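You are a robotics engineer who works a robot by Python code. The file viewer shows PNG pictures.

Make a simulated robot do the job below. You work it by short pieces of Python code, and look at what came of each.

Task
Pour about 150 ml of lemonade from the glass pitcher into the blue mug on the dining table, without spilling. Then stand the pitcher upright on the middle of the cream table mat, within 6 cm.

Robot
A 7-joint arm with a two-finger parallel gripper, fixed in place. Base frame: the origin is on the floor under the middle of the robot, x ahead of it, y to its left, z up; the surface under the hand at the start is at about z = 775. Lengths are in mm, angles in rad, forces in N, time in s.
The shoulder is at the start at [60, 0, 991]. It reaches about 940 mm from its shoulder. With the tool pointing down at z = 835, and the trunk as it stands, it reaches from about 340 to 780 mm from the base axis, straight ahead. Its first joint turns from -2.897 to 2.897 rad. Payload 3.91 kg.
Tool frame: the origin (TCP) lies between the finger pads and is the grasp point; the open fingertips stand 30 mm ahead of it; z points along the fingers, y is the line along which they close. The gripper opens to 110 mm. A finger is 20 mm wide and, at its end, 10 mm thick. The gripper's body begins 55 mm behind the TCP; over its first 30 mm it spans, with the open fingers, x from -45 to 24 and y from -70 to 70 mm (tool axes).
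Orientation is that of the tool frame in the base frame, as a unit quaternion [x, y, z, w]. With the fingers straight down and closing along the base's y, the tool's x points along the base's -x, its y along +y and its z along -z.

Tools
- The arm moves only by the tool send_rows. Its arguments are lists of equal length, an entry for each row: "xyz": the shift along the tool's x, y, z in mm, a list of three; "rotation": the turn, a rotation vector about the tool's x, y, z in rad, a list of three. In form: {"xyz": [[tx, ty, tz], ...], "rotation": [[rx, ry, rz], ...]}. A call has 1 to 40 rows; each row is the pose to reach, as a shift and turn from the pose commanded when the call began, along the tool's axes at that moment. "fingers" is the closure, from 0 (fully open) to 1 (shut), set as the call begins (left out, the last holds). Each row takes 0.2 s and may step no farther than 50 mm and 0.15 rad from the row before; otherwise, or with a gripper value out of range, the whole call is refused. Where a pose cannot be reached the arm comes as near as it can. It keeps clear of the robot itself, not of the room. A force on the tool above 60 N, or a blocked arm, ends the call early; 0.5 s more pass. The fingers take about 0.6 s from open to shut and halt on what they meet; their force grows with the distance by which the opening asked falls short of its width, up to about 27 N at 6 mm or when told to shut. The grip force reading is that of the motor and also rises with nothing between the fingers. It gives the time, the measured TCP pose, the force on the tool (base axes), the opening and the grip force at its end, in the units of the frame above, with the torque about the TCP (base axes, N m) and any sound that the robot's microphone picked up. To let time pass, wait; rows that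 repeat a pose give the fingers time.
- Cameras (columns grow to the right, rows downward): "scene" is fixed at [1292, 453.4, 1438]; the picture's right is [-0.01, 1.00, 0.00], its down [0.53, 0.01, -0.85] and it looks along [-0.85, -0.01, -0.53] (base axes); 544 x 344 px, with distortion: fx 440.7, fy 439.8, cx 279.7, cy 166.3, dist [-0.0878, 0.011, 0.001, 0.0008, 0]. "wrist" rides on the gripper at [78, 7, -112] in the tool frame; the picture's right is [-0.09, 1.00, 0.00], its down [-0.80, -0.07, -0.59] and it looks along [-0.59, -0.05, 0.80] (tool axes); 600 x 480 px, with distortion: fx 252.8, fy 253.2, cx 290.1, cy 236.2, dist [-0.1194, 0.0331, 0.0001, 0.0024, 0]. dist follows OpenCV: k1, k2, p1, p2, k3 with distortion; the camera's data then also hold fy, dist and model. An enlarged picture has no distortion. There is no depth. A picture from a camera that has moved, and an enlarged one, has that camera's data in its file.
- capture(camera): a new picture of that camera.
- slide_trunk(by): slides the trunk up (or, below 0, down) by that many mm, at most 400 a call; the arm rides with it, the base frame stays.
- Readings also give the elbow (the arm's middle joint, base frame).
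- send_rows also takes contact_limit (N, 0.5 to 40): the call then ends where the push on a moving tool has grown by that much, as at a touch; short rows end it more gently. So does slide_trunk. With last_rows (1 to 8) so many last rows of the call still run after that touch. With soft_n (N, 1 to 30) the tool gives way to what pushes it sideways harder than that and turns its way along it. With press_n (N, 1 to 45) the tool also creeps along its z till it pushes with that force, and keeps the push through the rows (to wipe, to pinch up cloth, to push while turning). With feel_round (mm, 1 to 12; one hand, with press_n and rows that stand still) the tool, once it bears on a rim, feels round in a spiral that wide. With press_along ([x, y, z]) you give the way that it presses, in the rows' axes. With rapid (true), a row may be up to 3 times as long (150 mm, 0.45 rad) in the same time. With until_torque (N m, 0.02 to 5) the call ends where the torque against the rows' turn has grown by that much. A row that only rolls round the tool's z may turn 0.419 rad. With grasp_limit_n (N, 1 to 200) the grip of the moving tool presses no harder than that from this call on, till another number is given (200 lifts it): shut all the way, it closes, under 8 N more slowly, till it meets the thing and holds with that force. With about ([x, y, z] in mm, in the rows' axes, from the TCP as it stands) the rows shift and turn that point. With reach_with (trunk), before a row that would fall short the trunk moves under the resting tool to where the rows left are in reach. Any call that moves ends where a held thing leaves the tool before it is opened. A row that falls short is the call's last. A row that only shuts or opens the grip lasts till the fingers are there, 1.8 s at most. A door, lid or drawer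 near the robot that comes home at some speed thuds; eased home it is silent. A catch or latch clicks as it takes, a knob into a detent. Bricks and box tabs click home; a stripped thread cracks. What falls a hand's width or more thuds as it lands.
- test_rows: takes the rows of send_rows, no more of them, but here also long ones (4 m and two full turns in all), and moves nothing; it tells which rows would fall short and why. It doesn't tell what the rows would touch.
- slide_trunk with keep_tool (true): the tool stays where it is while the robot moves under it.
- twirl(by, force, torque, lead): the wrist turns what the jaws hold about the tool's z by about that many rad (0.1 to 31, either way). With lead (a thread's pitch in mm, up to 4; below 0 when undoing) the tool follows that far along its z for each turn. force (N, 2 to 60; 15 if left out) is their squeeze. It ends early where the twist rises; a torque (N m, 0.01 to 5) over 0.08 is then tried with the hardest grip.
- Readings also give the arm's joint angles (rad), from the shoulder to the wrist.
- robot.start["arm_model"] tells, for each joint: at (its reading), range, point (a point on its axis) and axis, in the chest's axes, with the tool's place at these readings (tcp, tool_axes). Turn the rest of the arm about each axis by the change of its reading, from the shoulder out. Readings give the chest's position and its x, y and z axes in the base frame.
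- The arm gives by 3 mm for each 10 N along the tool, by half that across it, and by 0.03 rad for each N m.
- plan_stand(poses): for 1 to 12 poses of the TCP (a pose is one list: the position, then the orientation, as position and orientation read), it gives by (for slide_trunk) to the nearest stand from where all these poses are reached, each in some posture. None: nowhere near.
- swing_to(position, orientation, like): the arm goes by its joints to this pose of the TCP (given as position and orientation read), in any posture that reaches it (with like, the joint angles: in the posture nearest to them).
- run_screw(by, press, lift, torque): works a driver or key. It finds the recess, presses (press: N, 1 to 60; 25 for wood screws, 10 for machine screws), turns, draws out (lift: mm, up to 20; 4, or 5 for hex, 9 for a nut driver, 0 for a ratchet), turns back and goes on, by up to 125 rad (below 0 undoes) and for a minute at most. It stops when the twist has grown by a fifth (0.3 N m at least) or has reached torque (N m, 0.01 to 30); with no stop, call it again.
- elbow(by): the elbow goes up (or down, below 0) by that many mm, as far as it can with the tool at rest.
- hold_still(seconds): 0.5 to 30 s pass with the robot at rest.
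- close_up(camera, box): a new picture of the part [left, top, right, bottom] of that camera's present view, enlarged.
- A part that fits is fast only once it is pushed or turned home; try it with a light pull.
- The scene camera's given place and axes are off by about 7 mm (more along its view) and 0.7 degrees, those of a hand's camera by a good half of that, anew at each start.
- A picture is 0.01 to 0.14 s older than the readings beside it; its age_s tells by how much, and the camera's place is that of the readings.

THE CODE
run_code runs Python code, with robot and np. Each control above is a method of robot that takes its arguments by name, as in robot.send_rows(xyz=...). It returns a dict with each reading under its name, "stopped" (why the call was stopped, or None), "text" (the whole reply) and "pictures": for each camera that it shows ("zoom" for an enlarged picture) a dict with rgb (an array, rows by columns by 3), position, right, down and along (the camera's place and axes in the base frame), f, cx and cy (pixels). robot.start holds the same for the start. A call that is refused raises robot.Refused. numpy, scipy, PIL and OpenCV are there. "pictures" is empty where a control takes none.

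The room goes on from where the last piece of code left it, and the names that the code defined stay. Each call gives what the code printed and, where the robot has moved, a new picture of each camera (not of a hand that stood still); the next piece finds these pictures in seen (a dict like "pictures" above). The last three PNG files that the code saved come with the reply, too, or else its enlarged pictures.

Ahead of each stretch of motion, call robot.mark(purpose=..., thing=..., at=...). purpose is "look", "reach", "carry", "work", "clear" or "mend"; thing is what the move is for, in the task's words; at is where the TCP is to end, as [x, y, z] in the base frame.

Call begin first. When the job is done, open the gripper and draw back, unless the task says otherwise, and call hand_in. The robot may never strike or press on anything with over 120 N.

Request:
begin()

```text
The code runs in /workdir/runs/start0.
t: 0.0
position: [534.3, 172.8, 1193.9]
orientation: [0.0, 1.0, 0.001, 0.0]
wrist_force: [0.2, 0.0, -0.4]
torque: [-0.04, 0.01, 0.01]
grip_width: 110.0
grip_force: 0.0
joint angles: [-0.129, 0.333, 0.325, 1.201, -0.105, 1.623, 0.433]
elbow: [213.0, 28.5, 1339.9]
trunk travel left (down, up): [-436.0, 174.0]
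chest position: [-0.1, 0.2, 997.1]
chest axes: [[1.0, -0.0002, -0.0001], [0.0002, 1.0, -0.0001], [0.0001, 0.0001, 1.0]]
at 0 s; pictures: scene, wrist
```

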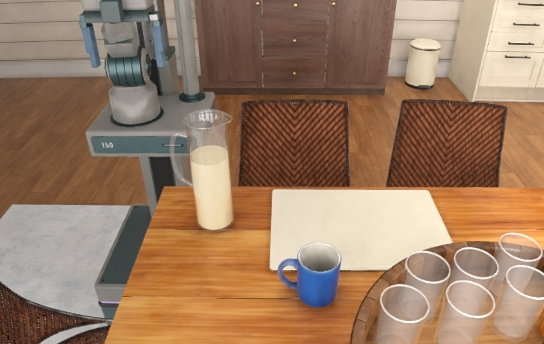

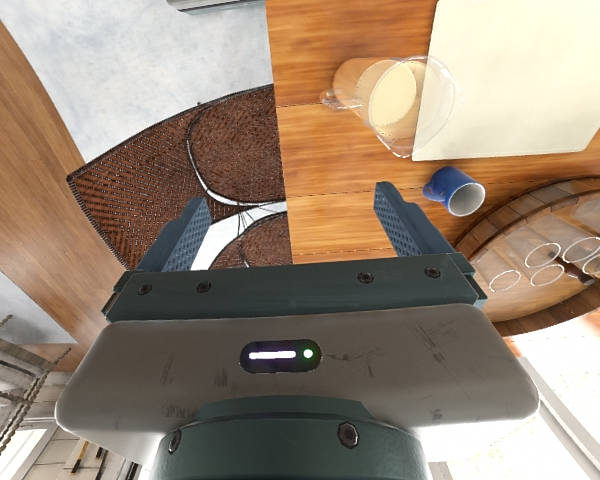

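```python
import json
from PIL import Image
print({k:v for k,v in robot.start.items() if k not in('pictures','text')})
for k,p in robot.start['pictures'].items():
    print(k,{a:b for a,b in p.items() if a!='rgb'})
z1=robot.close_up(camera='scene',box=[140,95,280,245])
print(z1['text'])
print({a:b for a,b in z1['pictures']['zoom'].items() if a!='rgb'}, z1['pictures']['zoom']['rgb'].shape)
z2=robot.close_up(camera='scene',box=[260,225,360,320])
z3=robot.close_up(camera='wrist',box=[305,35,475,175])
```

```text
{'stopped': None, 't': 0.0, 'position': [534.3, 172.8, 1193.9], 'orientation': [0.0, 1.0, 0.001, 0.0], 'wrist_force': [0.2, 0.0, -0.4], 'torque': [-0.04, 0.01, 0.01], 'grip_width': 110.0, 'grip_force': 0.0, 'joint angles': [-0.129, 0.333, 0.325, 1.201, -0.105, 1.623, 0.433], 'elbow': [213.0, 28.5, 1339.9], 'trunk travel left (down, up)': [-436.0, 174.0], 'chest position': [-0.1, 0.2, 997.1], 'chest axes': [[1.0, -0.0002, -0.0001], [0.0002, 1.0, -0.0001], [0.0001, 0.0001, 1.0]], 'arm_model': {'at': [-0.12881, 0.33388, 0.32498, 1.20079, -0.10489, 1.62281, 0.43197], 'range': [[-2.86234, 2.86234], [-1.46608, 2.05949], [-2.56563, 2.56563], [0.03491, 2.56563], [-2.86234, 2.86234], [-2.00713, 2.00713], [-3.00197, 3.00197]], 'point': [[60.0, -0.1, -164.9], [59.9, -0.1, -4.9], [97.0, 4.7, 102.8], [215.4, 32.1, 342.4], [316.9, 74.5, 385.8], [532.8, 173.9, 398.2], [532.8, 173.9, 328.2]], 'axis': [[0.0001, 0.0001, -1.0], [-0.1284, 0.9917, 0.0001], [0.3249, 0.042, 0.9448], [-0.421, 0.901, 0.1047], [0.9071, 0.4177, 0.0522], [-0.4183, 0.9083, 0.0001], [0.0001, 0.0002, -1.0]], 'slides': [False, False, False, False, False, False, False], 'tcp': [532.8, 174.0, 193.2], 'tool_axes': [[-1.0, 0.0004, -0.0001], [0.0004, 1.0, 0.0002], [0.0001, 0.0002, -1.0]]}}
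scene {'position': array([1292. ,  453.4, 1438. ]), 'right': array([-0.0124,  0.9999,  0.    ]), 'down': array([ 0.5323,  0.0066, -0.8466]), 'along': array([-0.8465, -0.0105, -0.5323]), 'f': 440.7, 'cx': 279.7, 'cy': 166.3, 'fy': 439.8, 'dist': array([-0.0878,  0.011 ,  0.001 ,  0.0008,  0.    ]), 'model': 'radial', 'age_s': 0.017}
wrist {'position': array([ 454.4,  180.3, 1305.2]), 'right': array([ 8.900e-02,  9.961e-01, -9.000e-04]), 'down': array([ 0.8   , -0.0709,  0.5958]), 'along': array([ 0.5934, -0.0537, -0.8032]), 'f': 252.8, 'cx': 290.1, 'cy': 236.2, 'fy': 253.2, 'dist': array([-1.194e-01,  3.310e-02,  1.000e-04,  2.400e-03,  0.000e+00]), 'model': 'radial', 'age_s': 0.017}
2.27 times; it has an f, cx and cy of its own
{'position': array([1292. ,  453.4, 1438. ]), 'right': array([-0.0124,  0.9999,  0.    ]), 'down': array([ 0.5323,  0.0066, -0.8466]), 'along': array([-0.8465, -0.0105, -0.5323]), 'f': 1001.2, 'cx': 432.2, 'cy': 164.3, 'age_s': 0.017} (346, 544, 3)
at 0 s; pictures: 002_zoom.png, 003_zoom.png, 004_zoom.png
```

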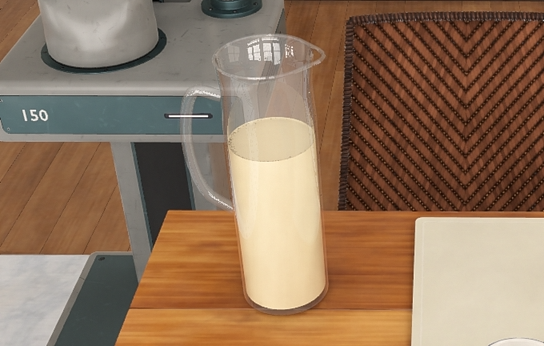

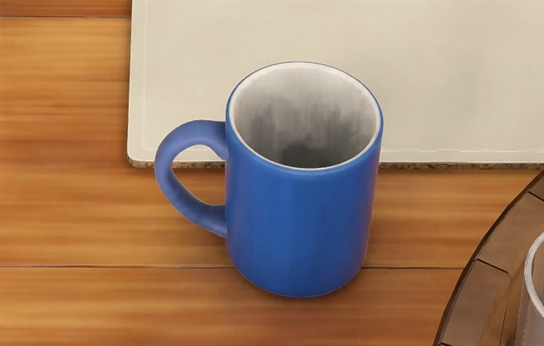

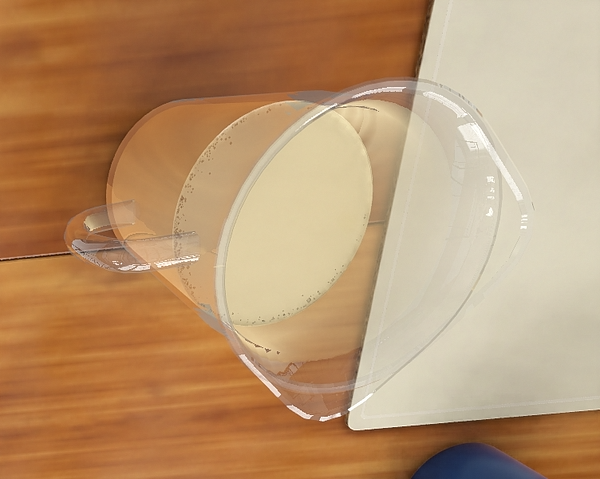

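```python
import cv2
from scipy.spatial.transform import Rotation as Rot
def ray(p,u,v):
    fy=p.get('fy',p['f'])
    if 'dist' in p and p['dist'] is not None:
        K=np.array([[p['f'],0,p['cx']],[0,fy,p['cy']],[0,0,1.]])
        x,y=cv2.undistortPointsIter(np.array([[[u,v]]],float),K,np.array(p['dist']),None,None,(3,100,1e-9))[0,0]
    else:
        x=(u-p['cx'])/p['f'];y=(v-p['cy'])/fy
    d=np.array(p['along'])+x*np.array(p['right'])+y*np.array(p['down'])
    return np.array(p['position'],float),d/np.linalg.norm(d)
def onz(p,u,v,z):
    o,d=ray(p,u,v);return o+d*(z-o[2])/d[2]
def proj(p,P):
    P=np.atleast_2d(P)-np.array(p['position'])
    c=np.stack([P@p['right'],P@p['down'],P@p['along']],1)
    x=c[:,0]/c[:,2];y=c[:,1]/c[:,2]
    if 'dist' in p and p['dist'] is not None:
        k1,k2,p1,p2,k3=p['dist'];r2=x*x+y*y;s=1+k1*r2+k2*r2*r2+k3*r2**3
        x,y=x*s+2*p1*x*y+p2*(r2+2*x*x),y*s+p1*(r2+2*y*y)+2*p2*x*y
    return np.stack([p['f']*x+p['cx'],p.get('fy',p['f'])*y+p['cy']],1)
def tri(*rs):
    A=np.zeros((3,3));b=np.zeros(3)
    for o,d in rs:
        M=np.eye(3)-np.outer(d,d);A+=M;b+=M@o
    P=np.linalg.solve(A,b)
    return P,[np.linalg.norm(np.cross(P-o,d)) for o,d in rs]
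def zoom(cam,box):
    return robot.close_up(camera=cam,box=list(box))['pictures']['zoom']
def save(p,name,s=2,grid=0,marks=None):
    im=cv2.resize(p['rgb'],None,fx=s,fy=s,interpolation=cv2.INTER_CUBIC)
    if grid:
        for u in range(0,p['rgb'].shape[1],grid):
            x=int((u+.5)*s-.5);cv2.line(im,(x,0),(x,8),(0,255,0),1);cv2.putText(im,str(u),(x+2,20),0,.4,(0,255,0),1)
            for v in range(0,p['rgb'].shape[0],grid):
                cv2.circle(im,(x,int((v+.5)*s-.5)),1,(0,255,0),-1)
        for v in range(0,p['rgb'].shape[0],grid):
            y=int((v+.5)*s-.5);cv2.putText(im,str(v),(2,y+4),0,.4,(0,255,0),1)
    if marks is not None:
        for m,c in marks:
            for u,v in proj(p,m):
                if abs(u)<1e4 and abs(v)<1e4: cv2.circle(im,(int(round((u+.5)*s-.5)),int(round((v+.5)*s-.5))),1,c,-1)
    Image.fromarray(im).save(name)
S0=robot.start['pictures']['scene'];W0=robot.start['pictures']['wrist']
sA=zoom('scene',[160,102,250,160]); sB=zoom('scene',[160,140,250,198]); sC=zoom('scene',[170,185,260,243])
wA=z3['pictures']['zoom']; sM=z2['pictures']['zoom']; sP=z1['pictures']['zoom']
save(sA,'a.png',2,50);save(sB,'b.png',2,50);save(sC,'c.png',2,50)
```

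```text
at 0 s; pictures: a.png, b.png, c.png
```

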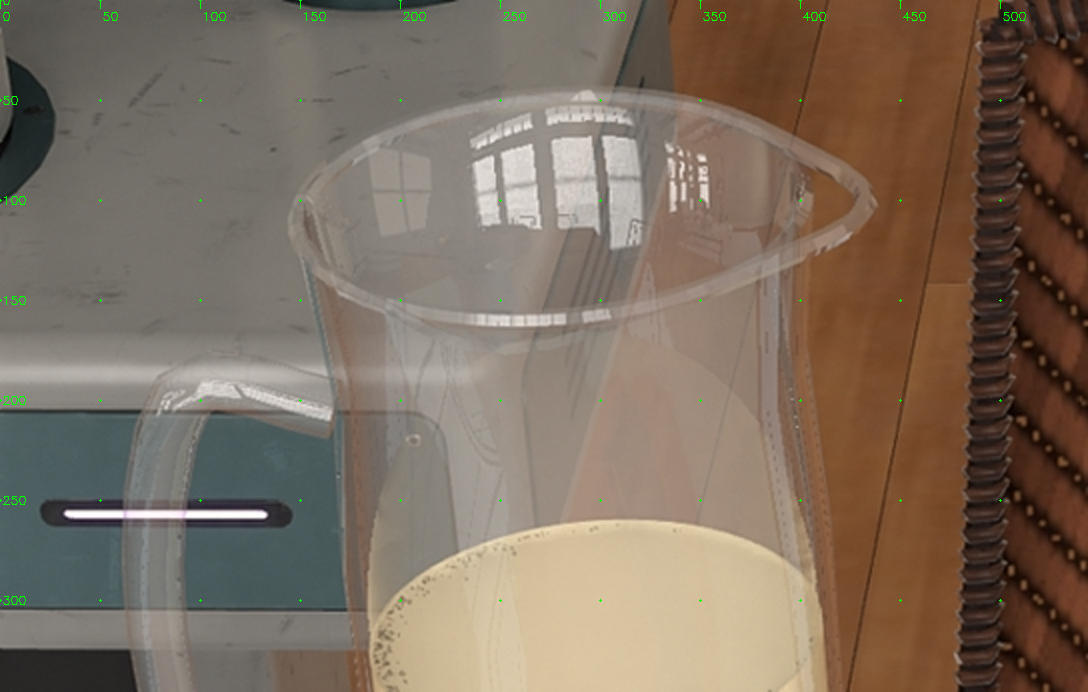

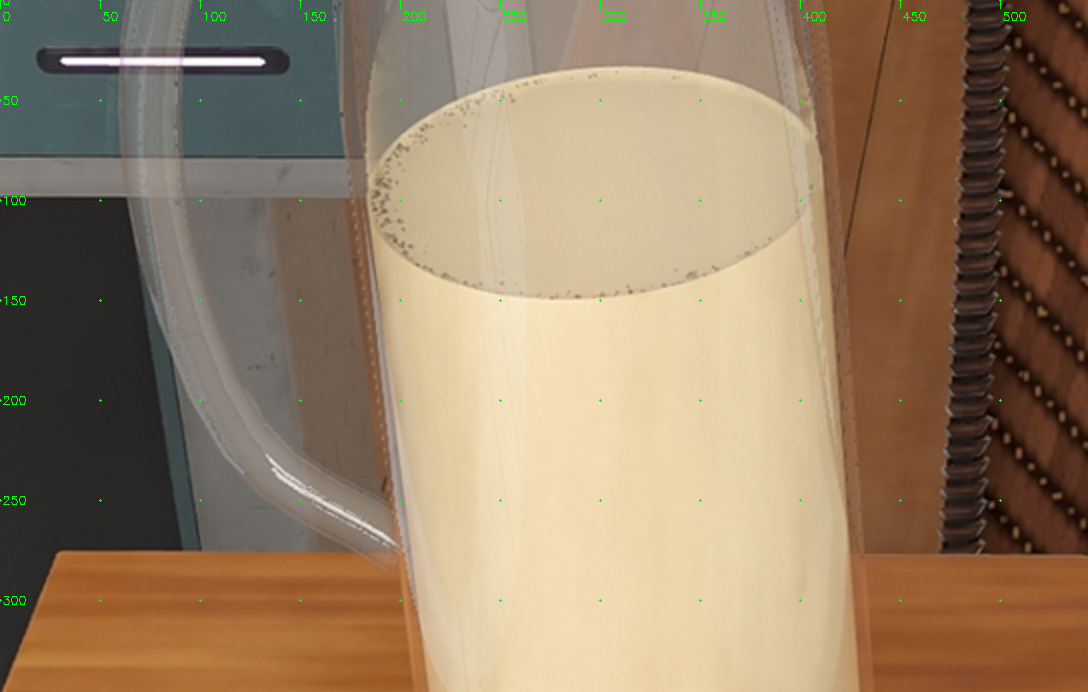

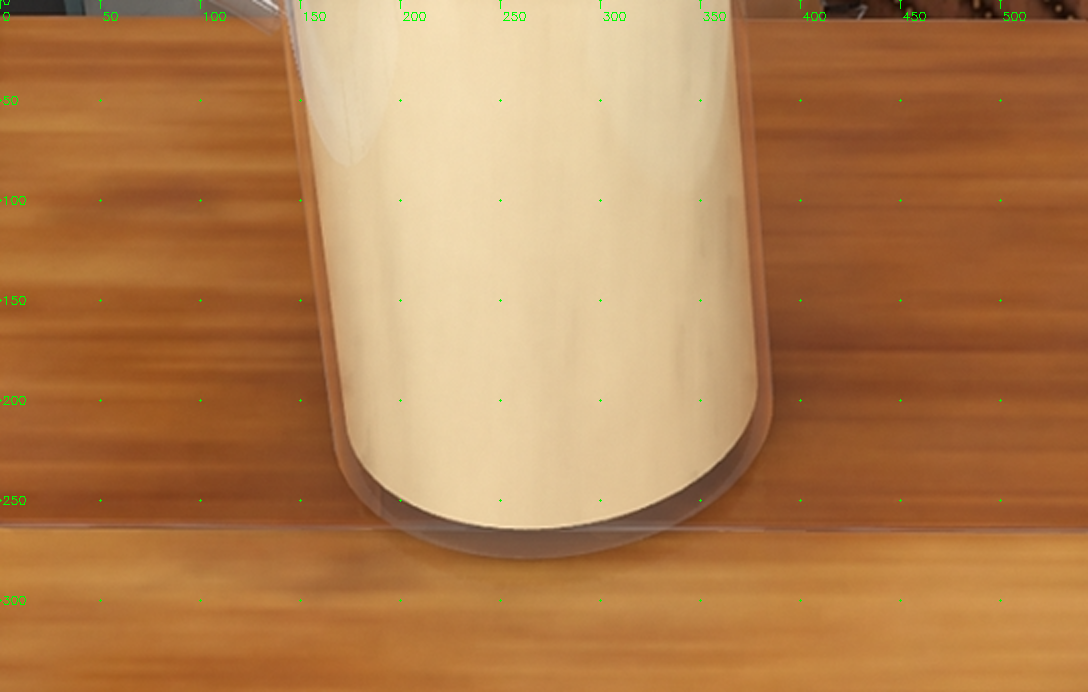

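```python
wB=zoom('wrist',[310,45,410,125]); wM=zoom('wrist',[405,150,505,230])
save(wA,'a.png',2,50);save(wB,'b.png',2,50);save(wM,'c.png',2,50)
```

```text
at 0 s; pictures: a.png, b.png, c.png
```

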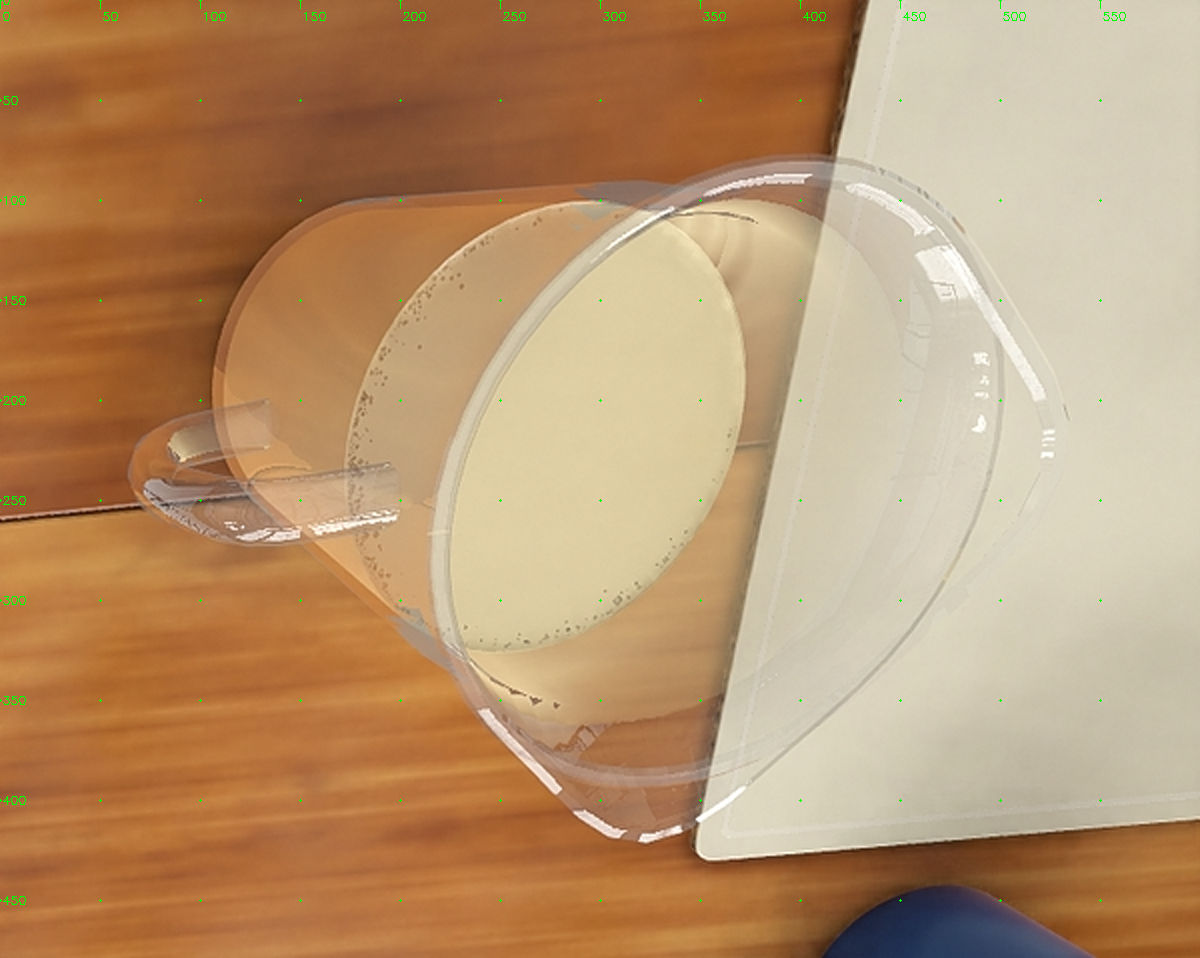

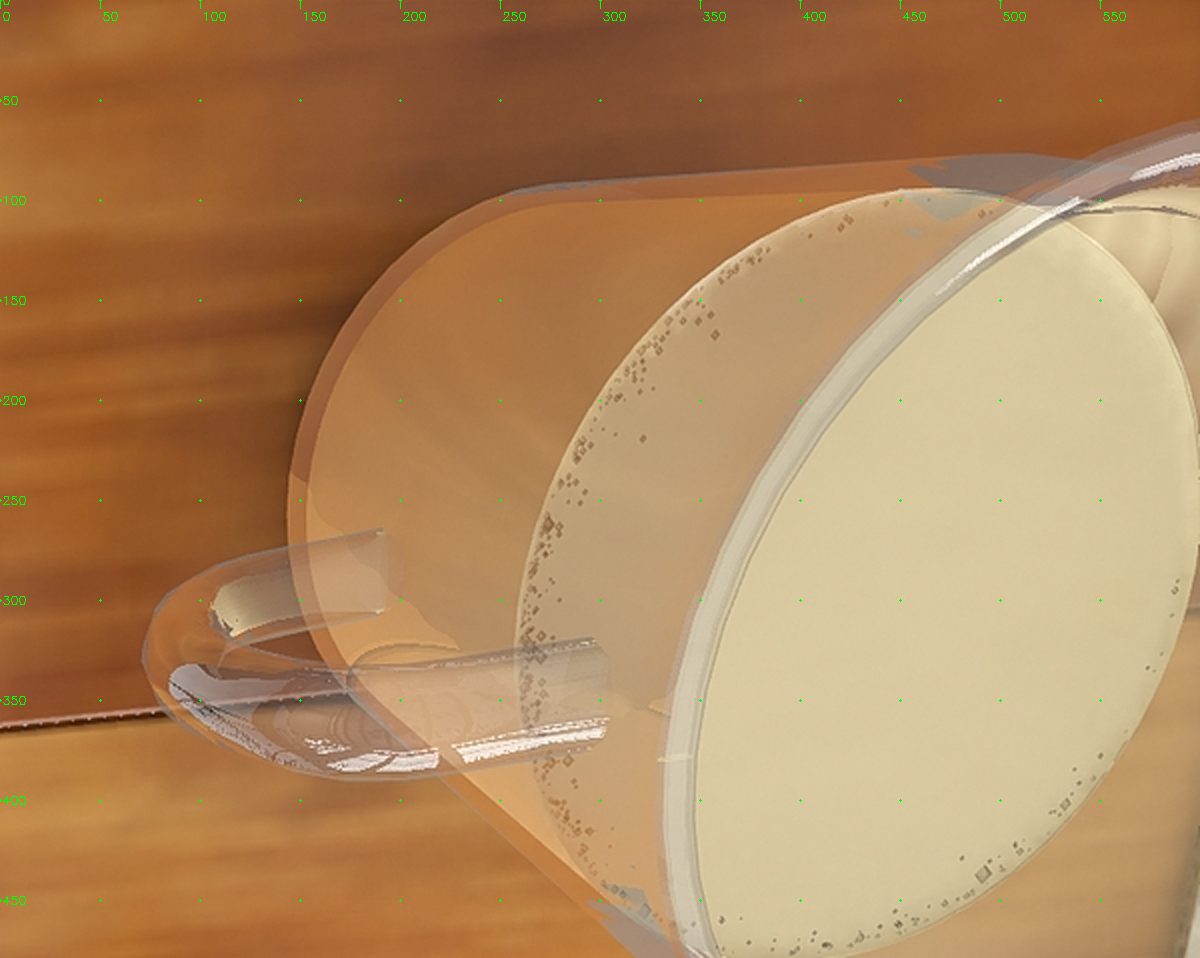

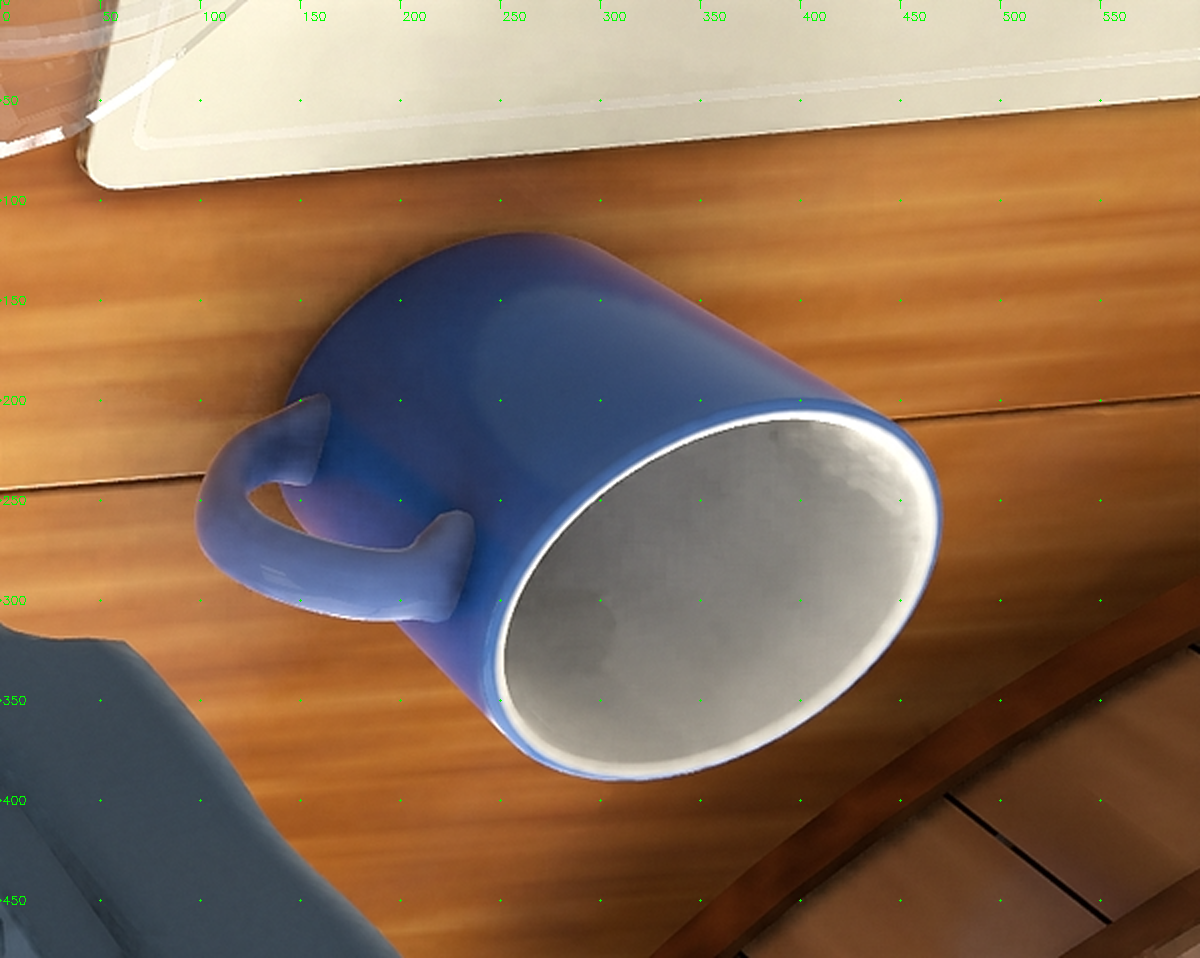

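```python
from scipy.optimize import least_squares
def fitcirc(obs,x0,fixz=None):
    def res(x):
        z=x[3] if fixz is None else fixz
        out=[]
        for p,pts in obs:
            for u,v in pts:
                P=onz(p,u,v,z);out.append(np.hypot(P[0]-x[0],P[1]-x[1])-x[2])
        return out
    r=least_squares(res,x0);return r.x.round(1),np.round(r.fun,1)
h=lambda L:[(a/2,b/2) for a,b in L]
liq_s=h([(368,195),(400,255),(480,290),(570,299),(680,283),(760,250),(815,195),(820,150),(780,103),(700,73),(620,66),(520,80),(430,120),(385,160)])
liq_w=h([(346,470),(360,385),(400,305),(460,245),(530,208),(590,201),(680,225),(730,290),(746,375),(735,455),(690,545),(620,610),(560,641),(500,651),(390,590),(357,535)])
print('liq',fitcirc([(sB,liq_s),(wA,liq_w)],[550,300,40,950]))
mug_s=[(226,117),(232,92),(255,71),(302,61),(345,72),(372,94),(383,122),(375,148),(350,166),(310,173),(270,164),(240,143)]
mug_w=h([(484,660),(495,600),(540,525),(620,458),(700,418),(800,398),(880,415),(930,465),(942,520),(925,595),(870,672),(790,732),(700,770),(620,780),(550,765),(500,720)])
print('mug',fitcirc([(sM,mug_s),(wM,mug_w)],[750,500,40,870]))
print('mat corner',tri(ray(sM,129,161),ray(wM,45,92)))
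print('spout',tri(ray(sA,438,102),ray(wA,535,215)))
print('spout2',tri(ray(sA,245,175),ray(wA,320,421)))
print('handle top join',tri(ray(sA,166,203),ray(wA,198,246)))
print('handle low join',tri(ray(sB,197,267),ray(wA,134,212)))
for uv in [(273,189),(429,190),(270,270),(163,187),(105,343),(544,188)]: print(uv,onz(S0,*uv,775).round())
for uv in [(412,160),(585,150),(438,0),(266,0),(291,262),(275,107)]: print(uv,onz(W0,*uv,775).round())
wC=zoom('wrist',[365,95,465,175]);save(wC,'a.png',2,50)
save(S0,'b.png',2,50);save(W0,'c.png',2,50)
```

```text
liq (array([500.2, 294.1,  39. , 966.8]), array([-0.5, -0.4,  0.2,  0.8,  1.2,  1.7,  2.1,  2.5,  2.6,  2.5,  2.2,
        1. , -0.9, -1.1,  0.8,  0.8,  0.7, -0.2, -1. , -2.1, -2.3, -2.8,
       -2.8, -2.1, -1.2, -1. , -0.3,  0.2, -0.6,  0.3]))
mug (array([709.8, 513.3,  39.2, 877.7]), array([-4. , -2.7, -0.1,  3.1,  4.3,  4.3,  4.2,  3.6,  1.6, -1.2, -4. ,
       -5.2,  2.8,  3.1,  2.9,  1.4,  0. , -1.7, -3.5, -4.8, -4.8, -3.6,
       -1.9, -0.8,  0.6,  1.4,  2.1,  2.4]))
mat corner (array([656.63042155, 424.5661813 , 790.86492591]), [np.float64(2.1593320905228697), np.float64(2.1593320905230033)])
spout (array([ 494.58804954,  346.84908277, 1047.07867095]), [np.float64(2.831556902090648), np.float64(2.83155690209047)])
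spout2 (array([ 551.31319874,  291.63361303, 1049.55933525]), [np.float64(1.2948932999168112), np.float64(1.2948932999167917)])
handle top join (array([ 500.0941745 ,  253.26010107, 1012.19173978]), [np.float64(0.007901630326527869), np.float64(0.007901630326543414)])
handle low join (array([501.75341932, 251.80196898, 891.38710166]), [np.float64(0.05030350329994872), np.float64(0.0503035032999331)])
(273, 189) [349. 424. 775.]
(429, 190) [350. 834. 775.]
(270, 270) [640. 425. 775.]
(163, 187) [344. 133. 775.]
(105, 343) [825. 141. 775.]
(544, 188) [ 338. 1155.  775.]
(412, 160) [662. 430. 775.]
(585, 150) [663. 830. 775.]
(438, 0) [387. 428. 775.]
(266, 0) [366. 147. 775.]
(291, 262) [937. 139. 775.]
(275, 107) [533. 143. 775.]
at 0 s; pictures: a.png, b.png, c.png
```

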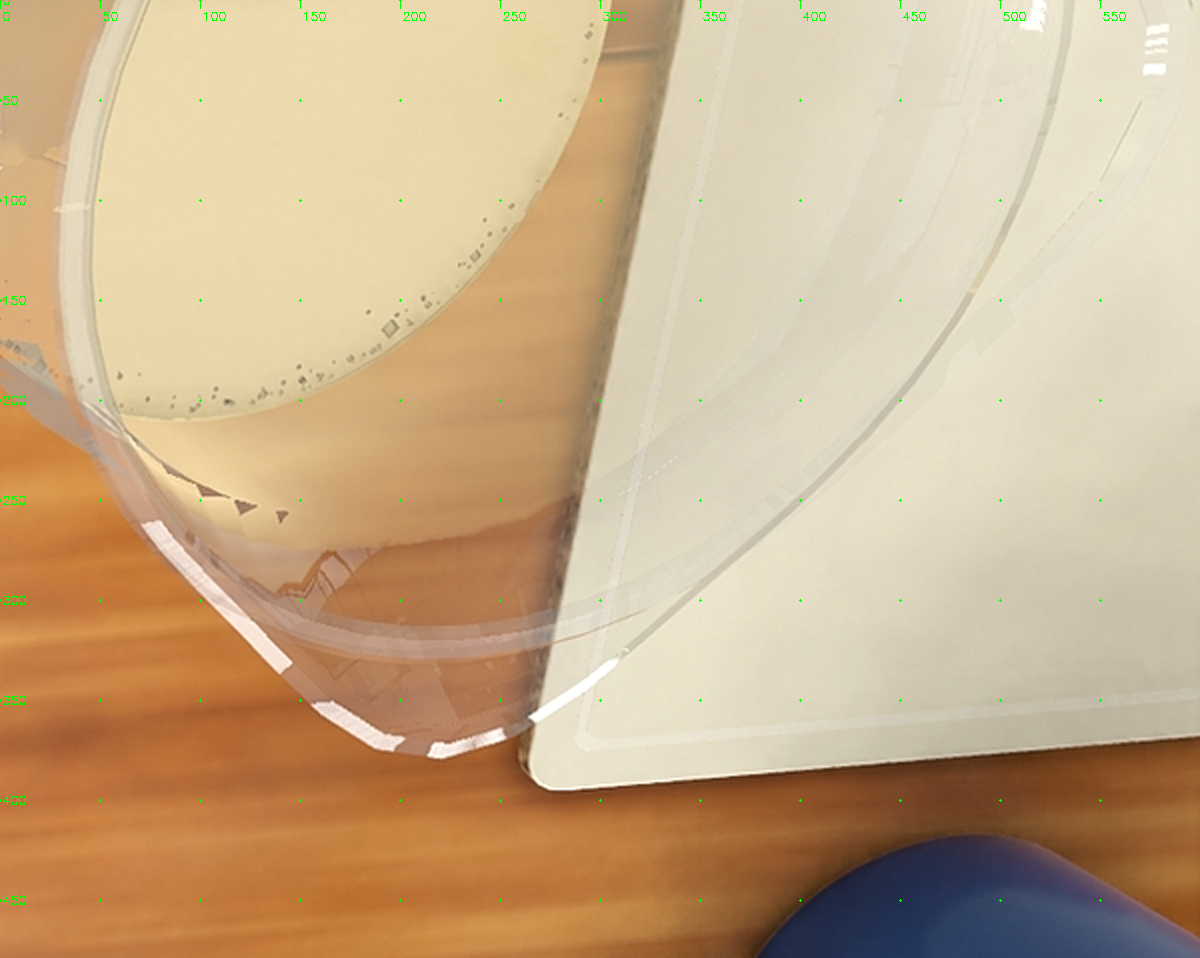

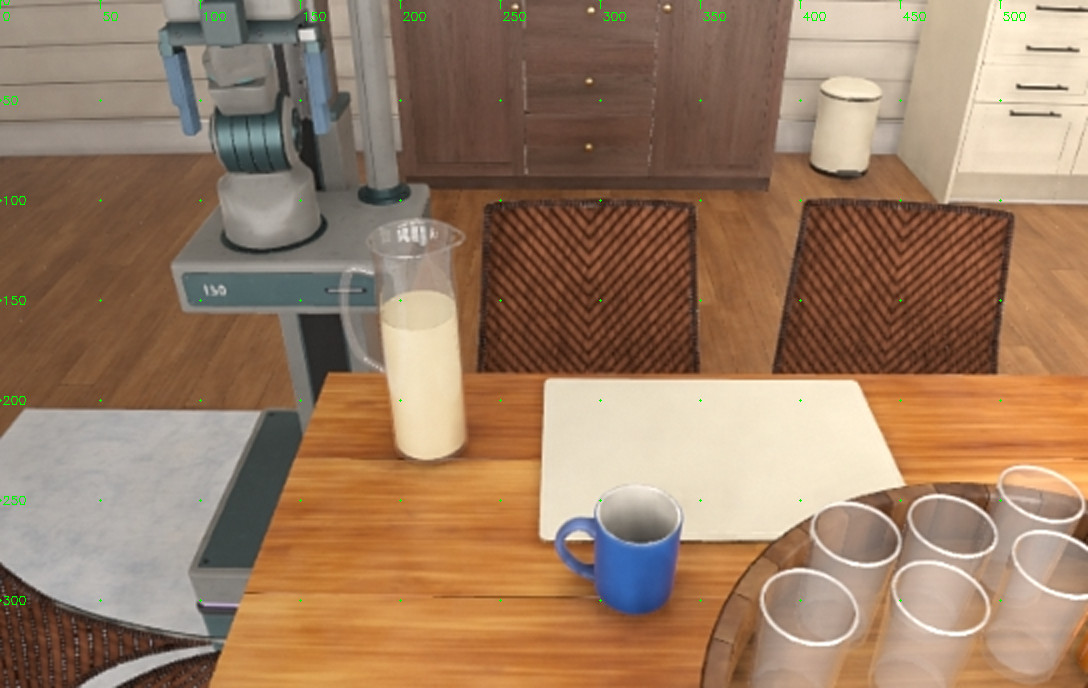

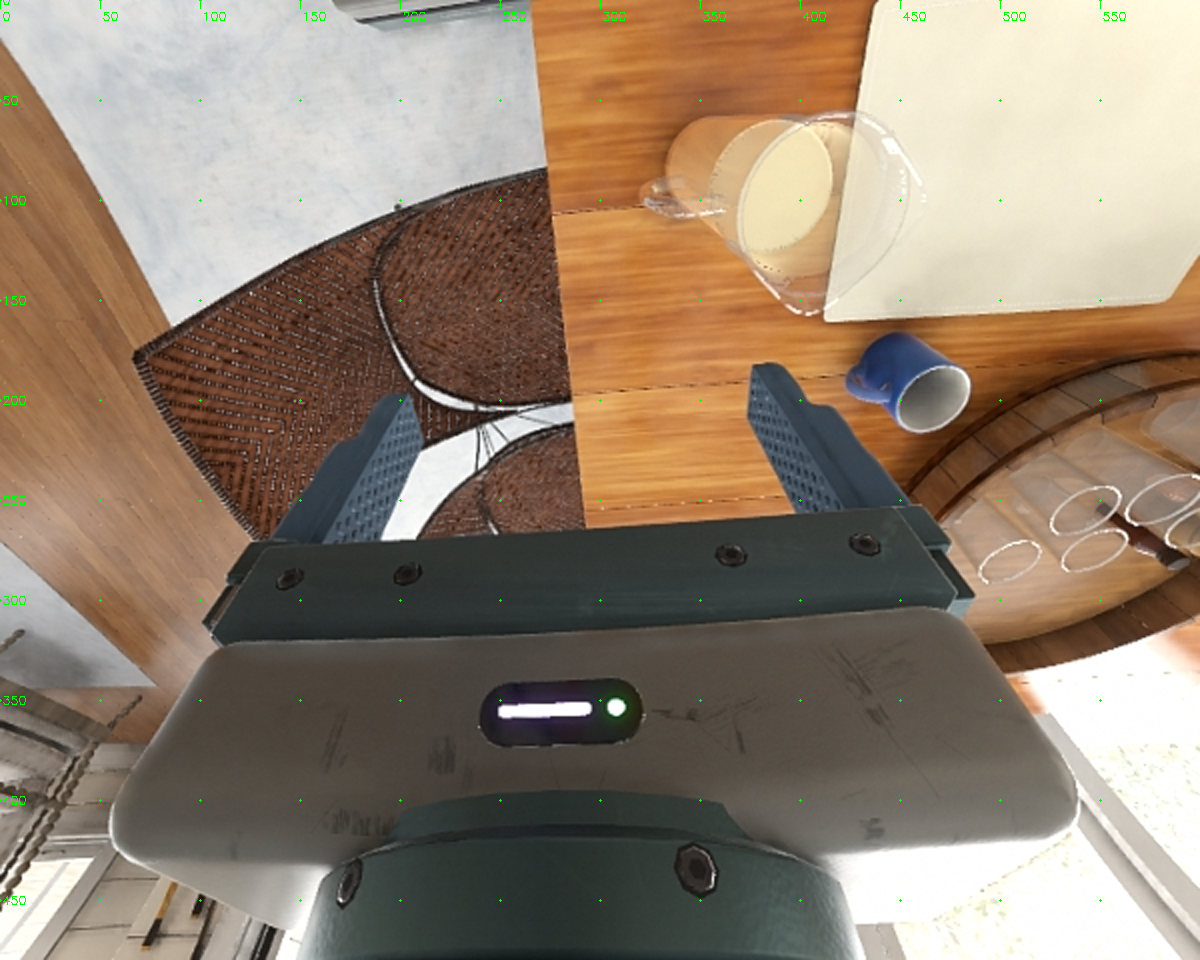

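```python
sF=zoom('scene',[70,5,180,75]); wF1=zoom('wrist',[140,180,240,280]); wF2=zoom('wrist',[355,170,465,270])
save(sF,'a.png',2,50);save(wF1,'b.png',2,50);save(wF2,'c.png',2,50)
```

```text
at 0 s; pictures: a.png, b.png, c.png
```

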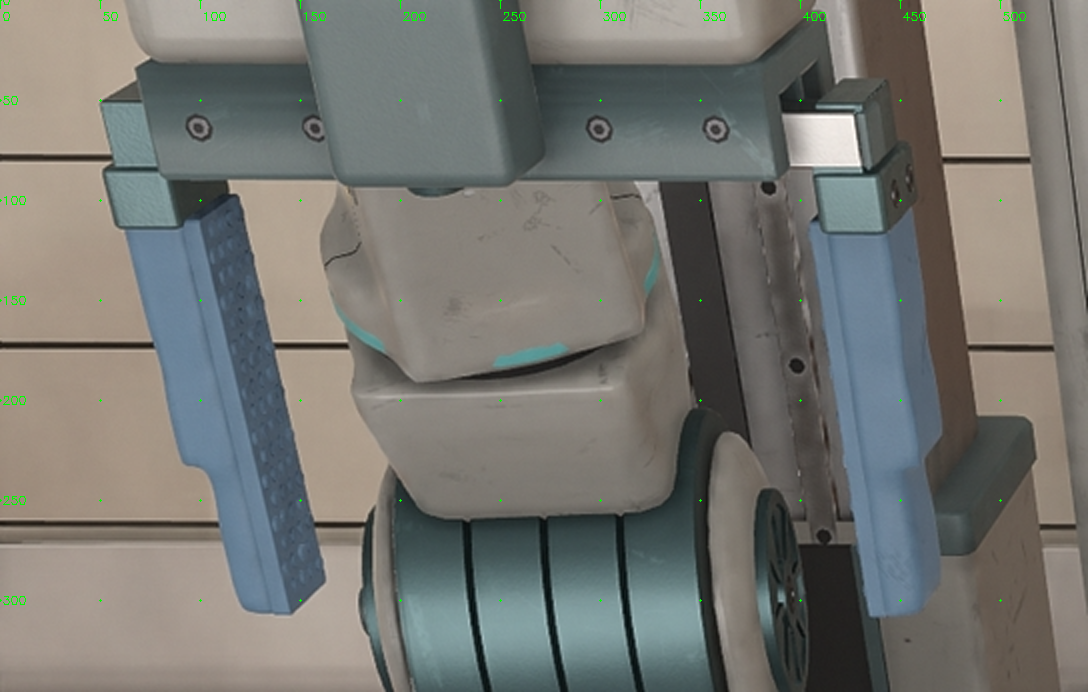

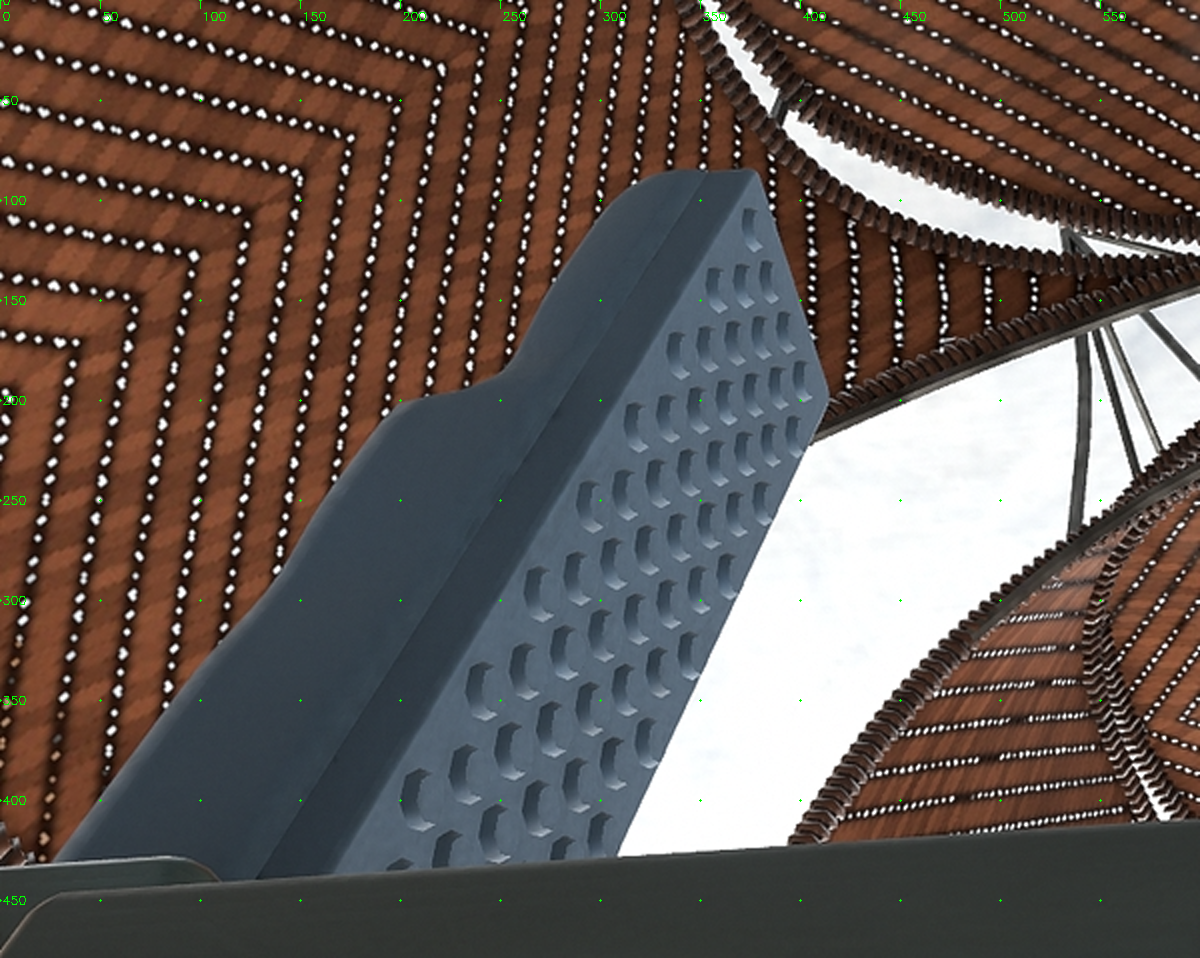

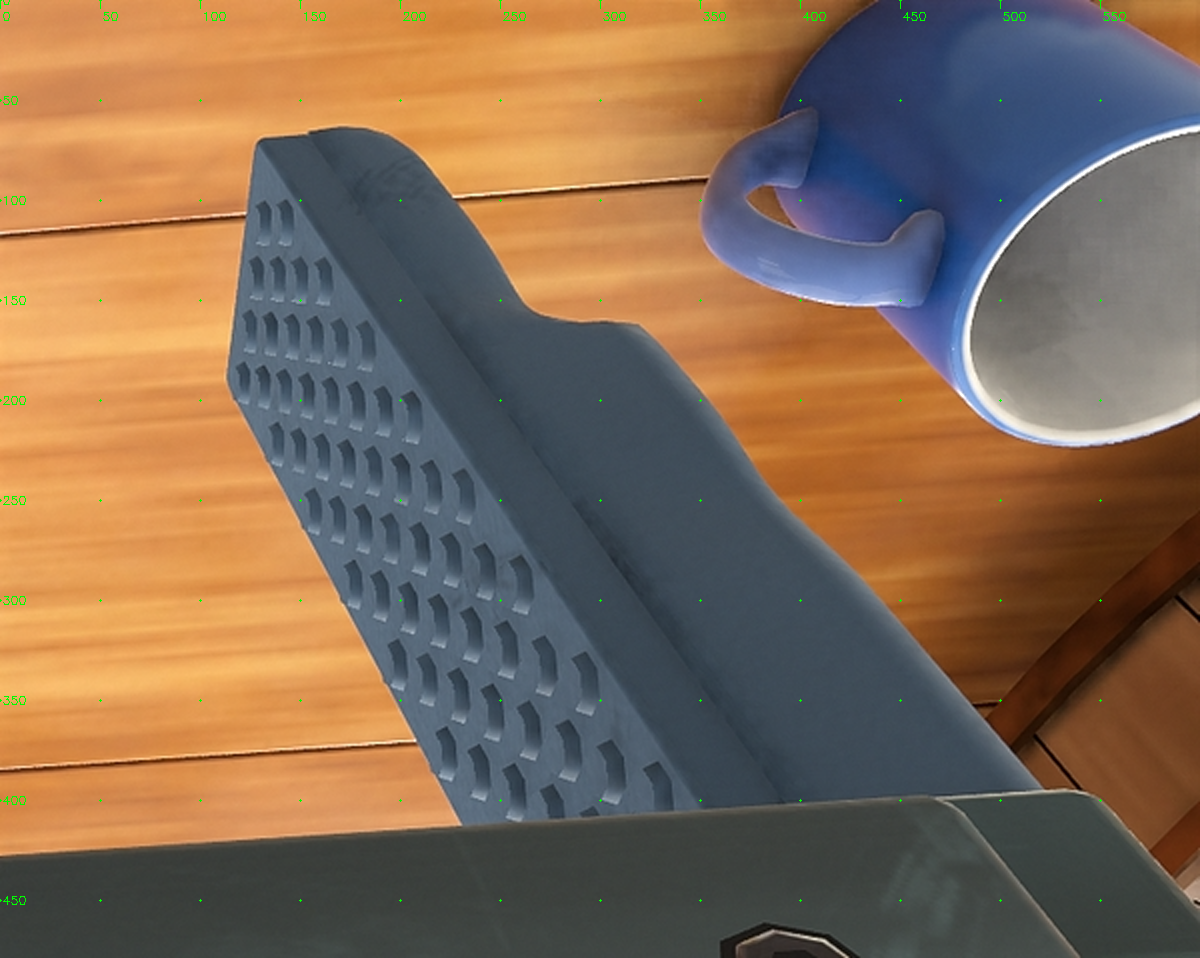

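```python
sT=zoom('scene',[255,170,465,290]); wT=zoom('wrist',[400,0,600,170]); sR=zoom('scene',[60,60,380,260])
save(sT,'a.png',2,50);save(wT,'b.png',2,50);save(sR,'c.png',2,50)
```

```text
at 0 s; pictures: a.png, b.png, c.png
```

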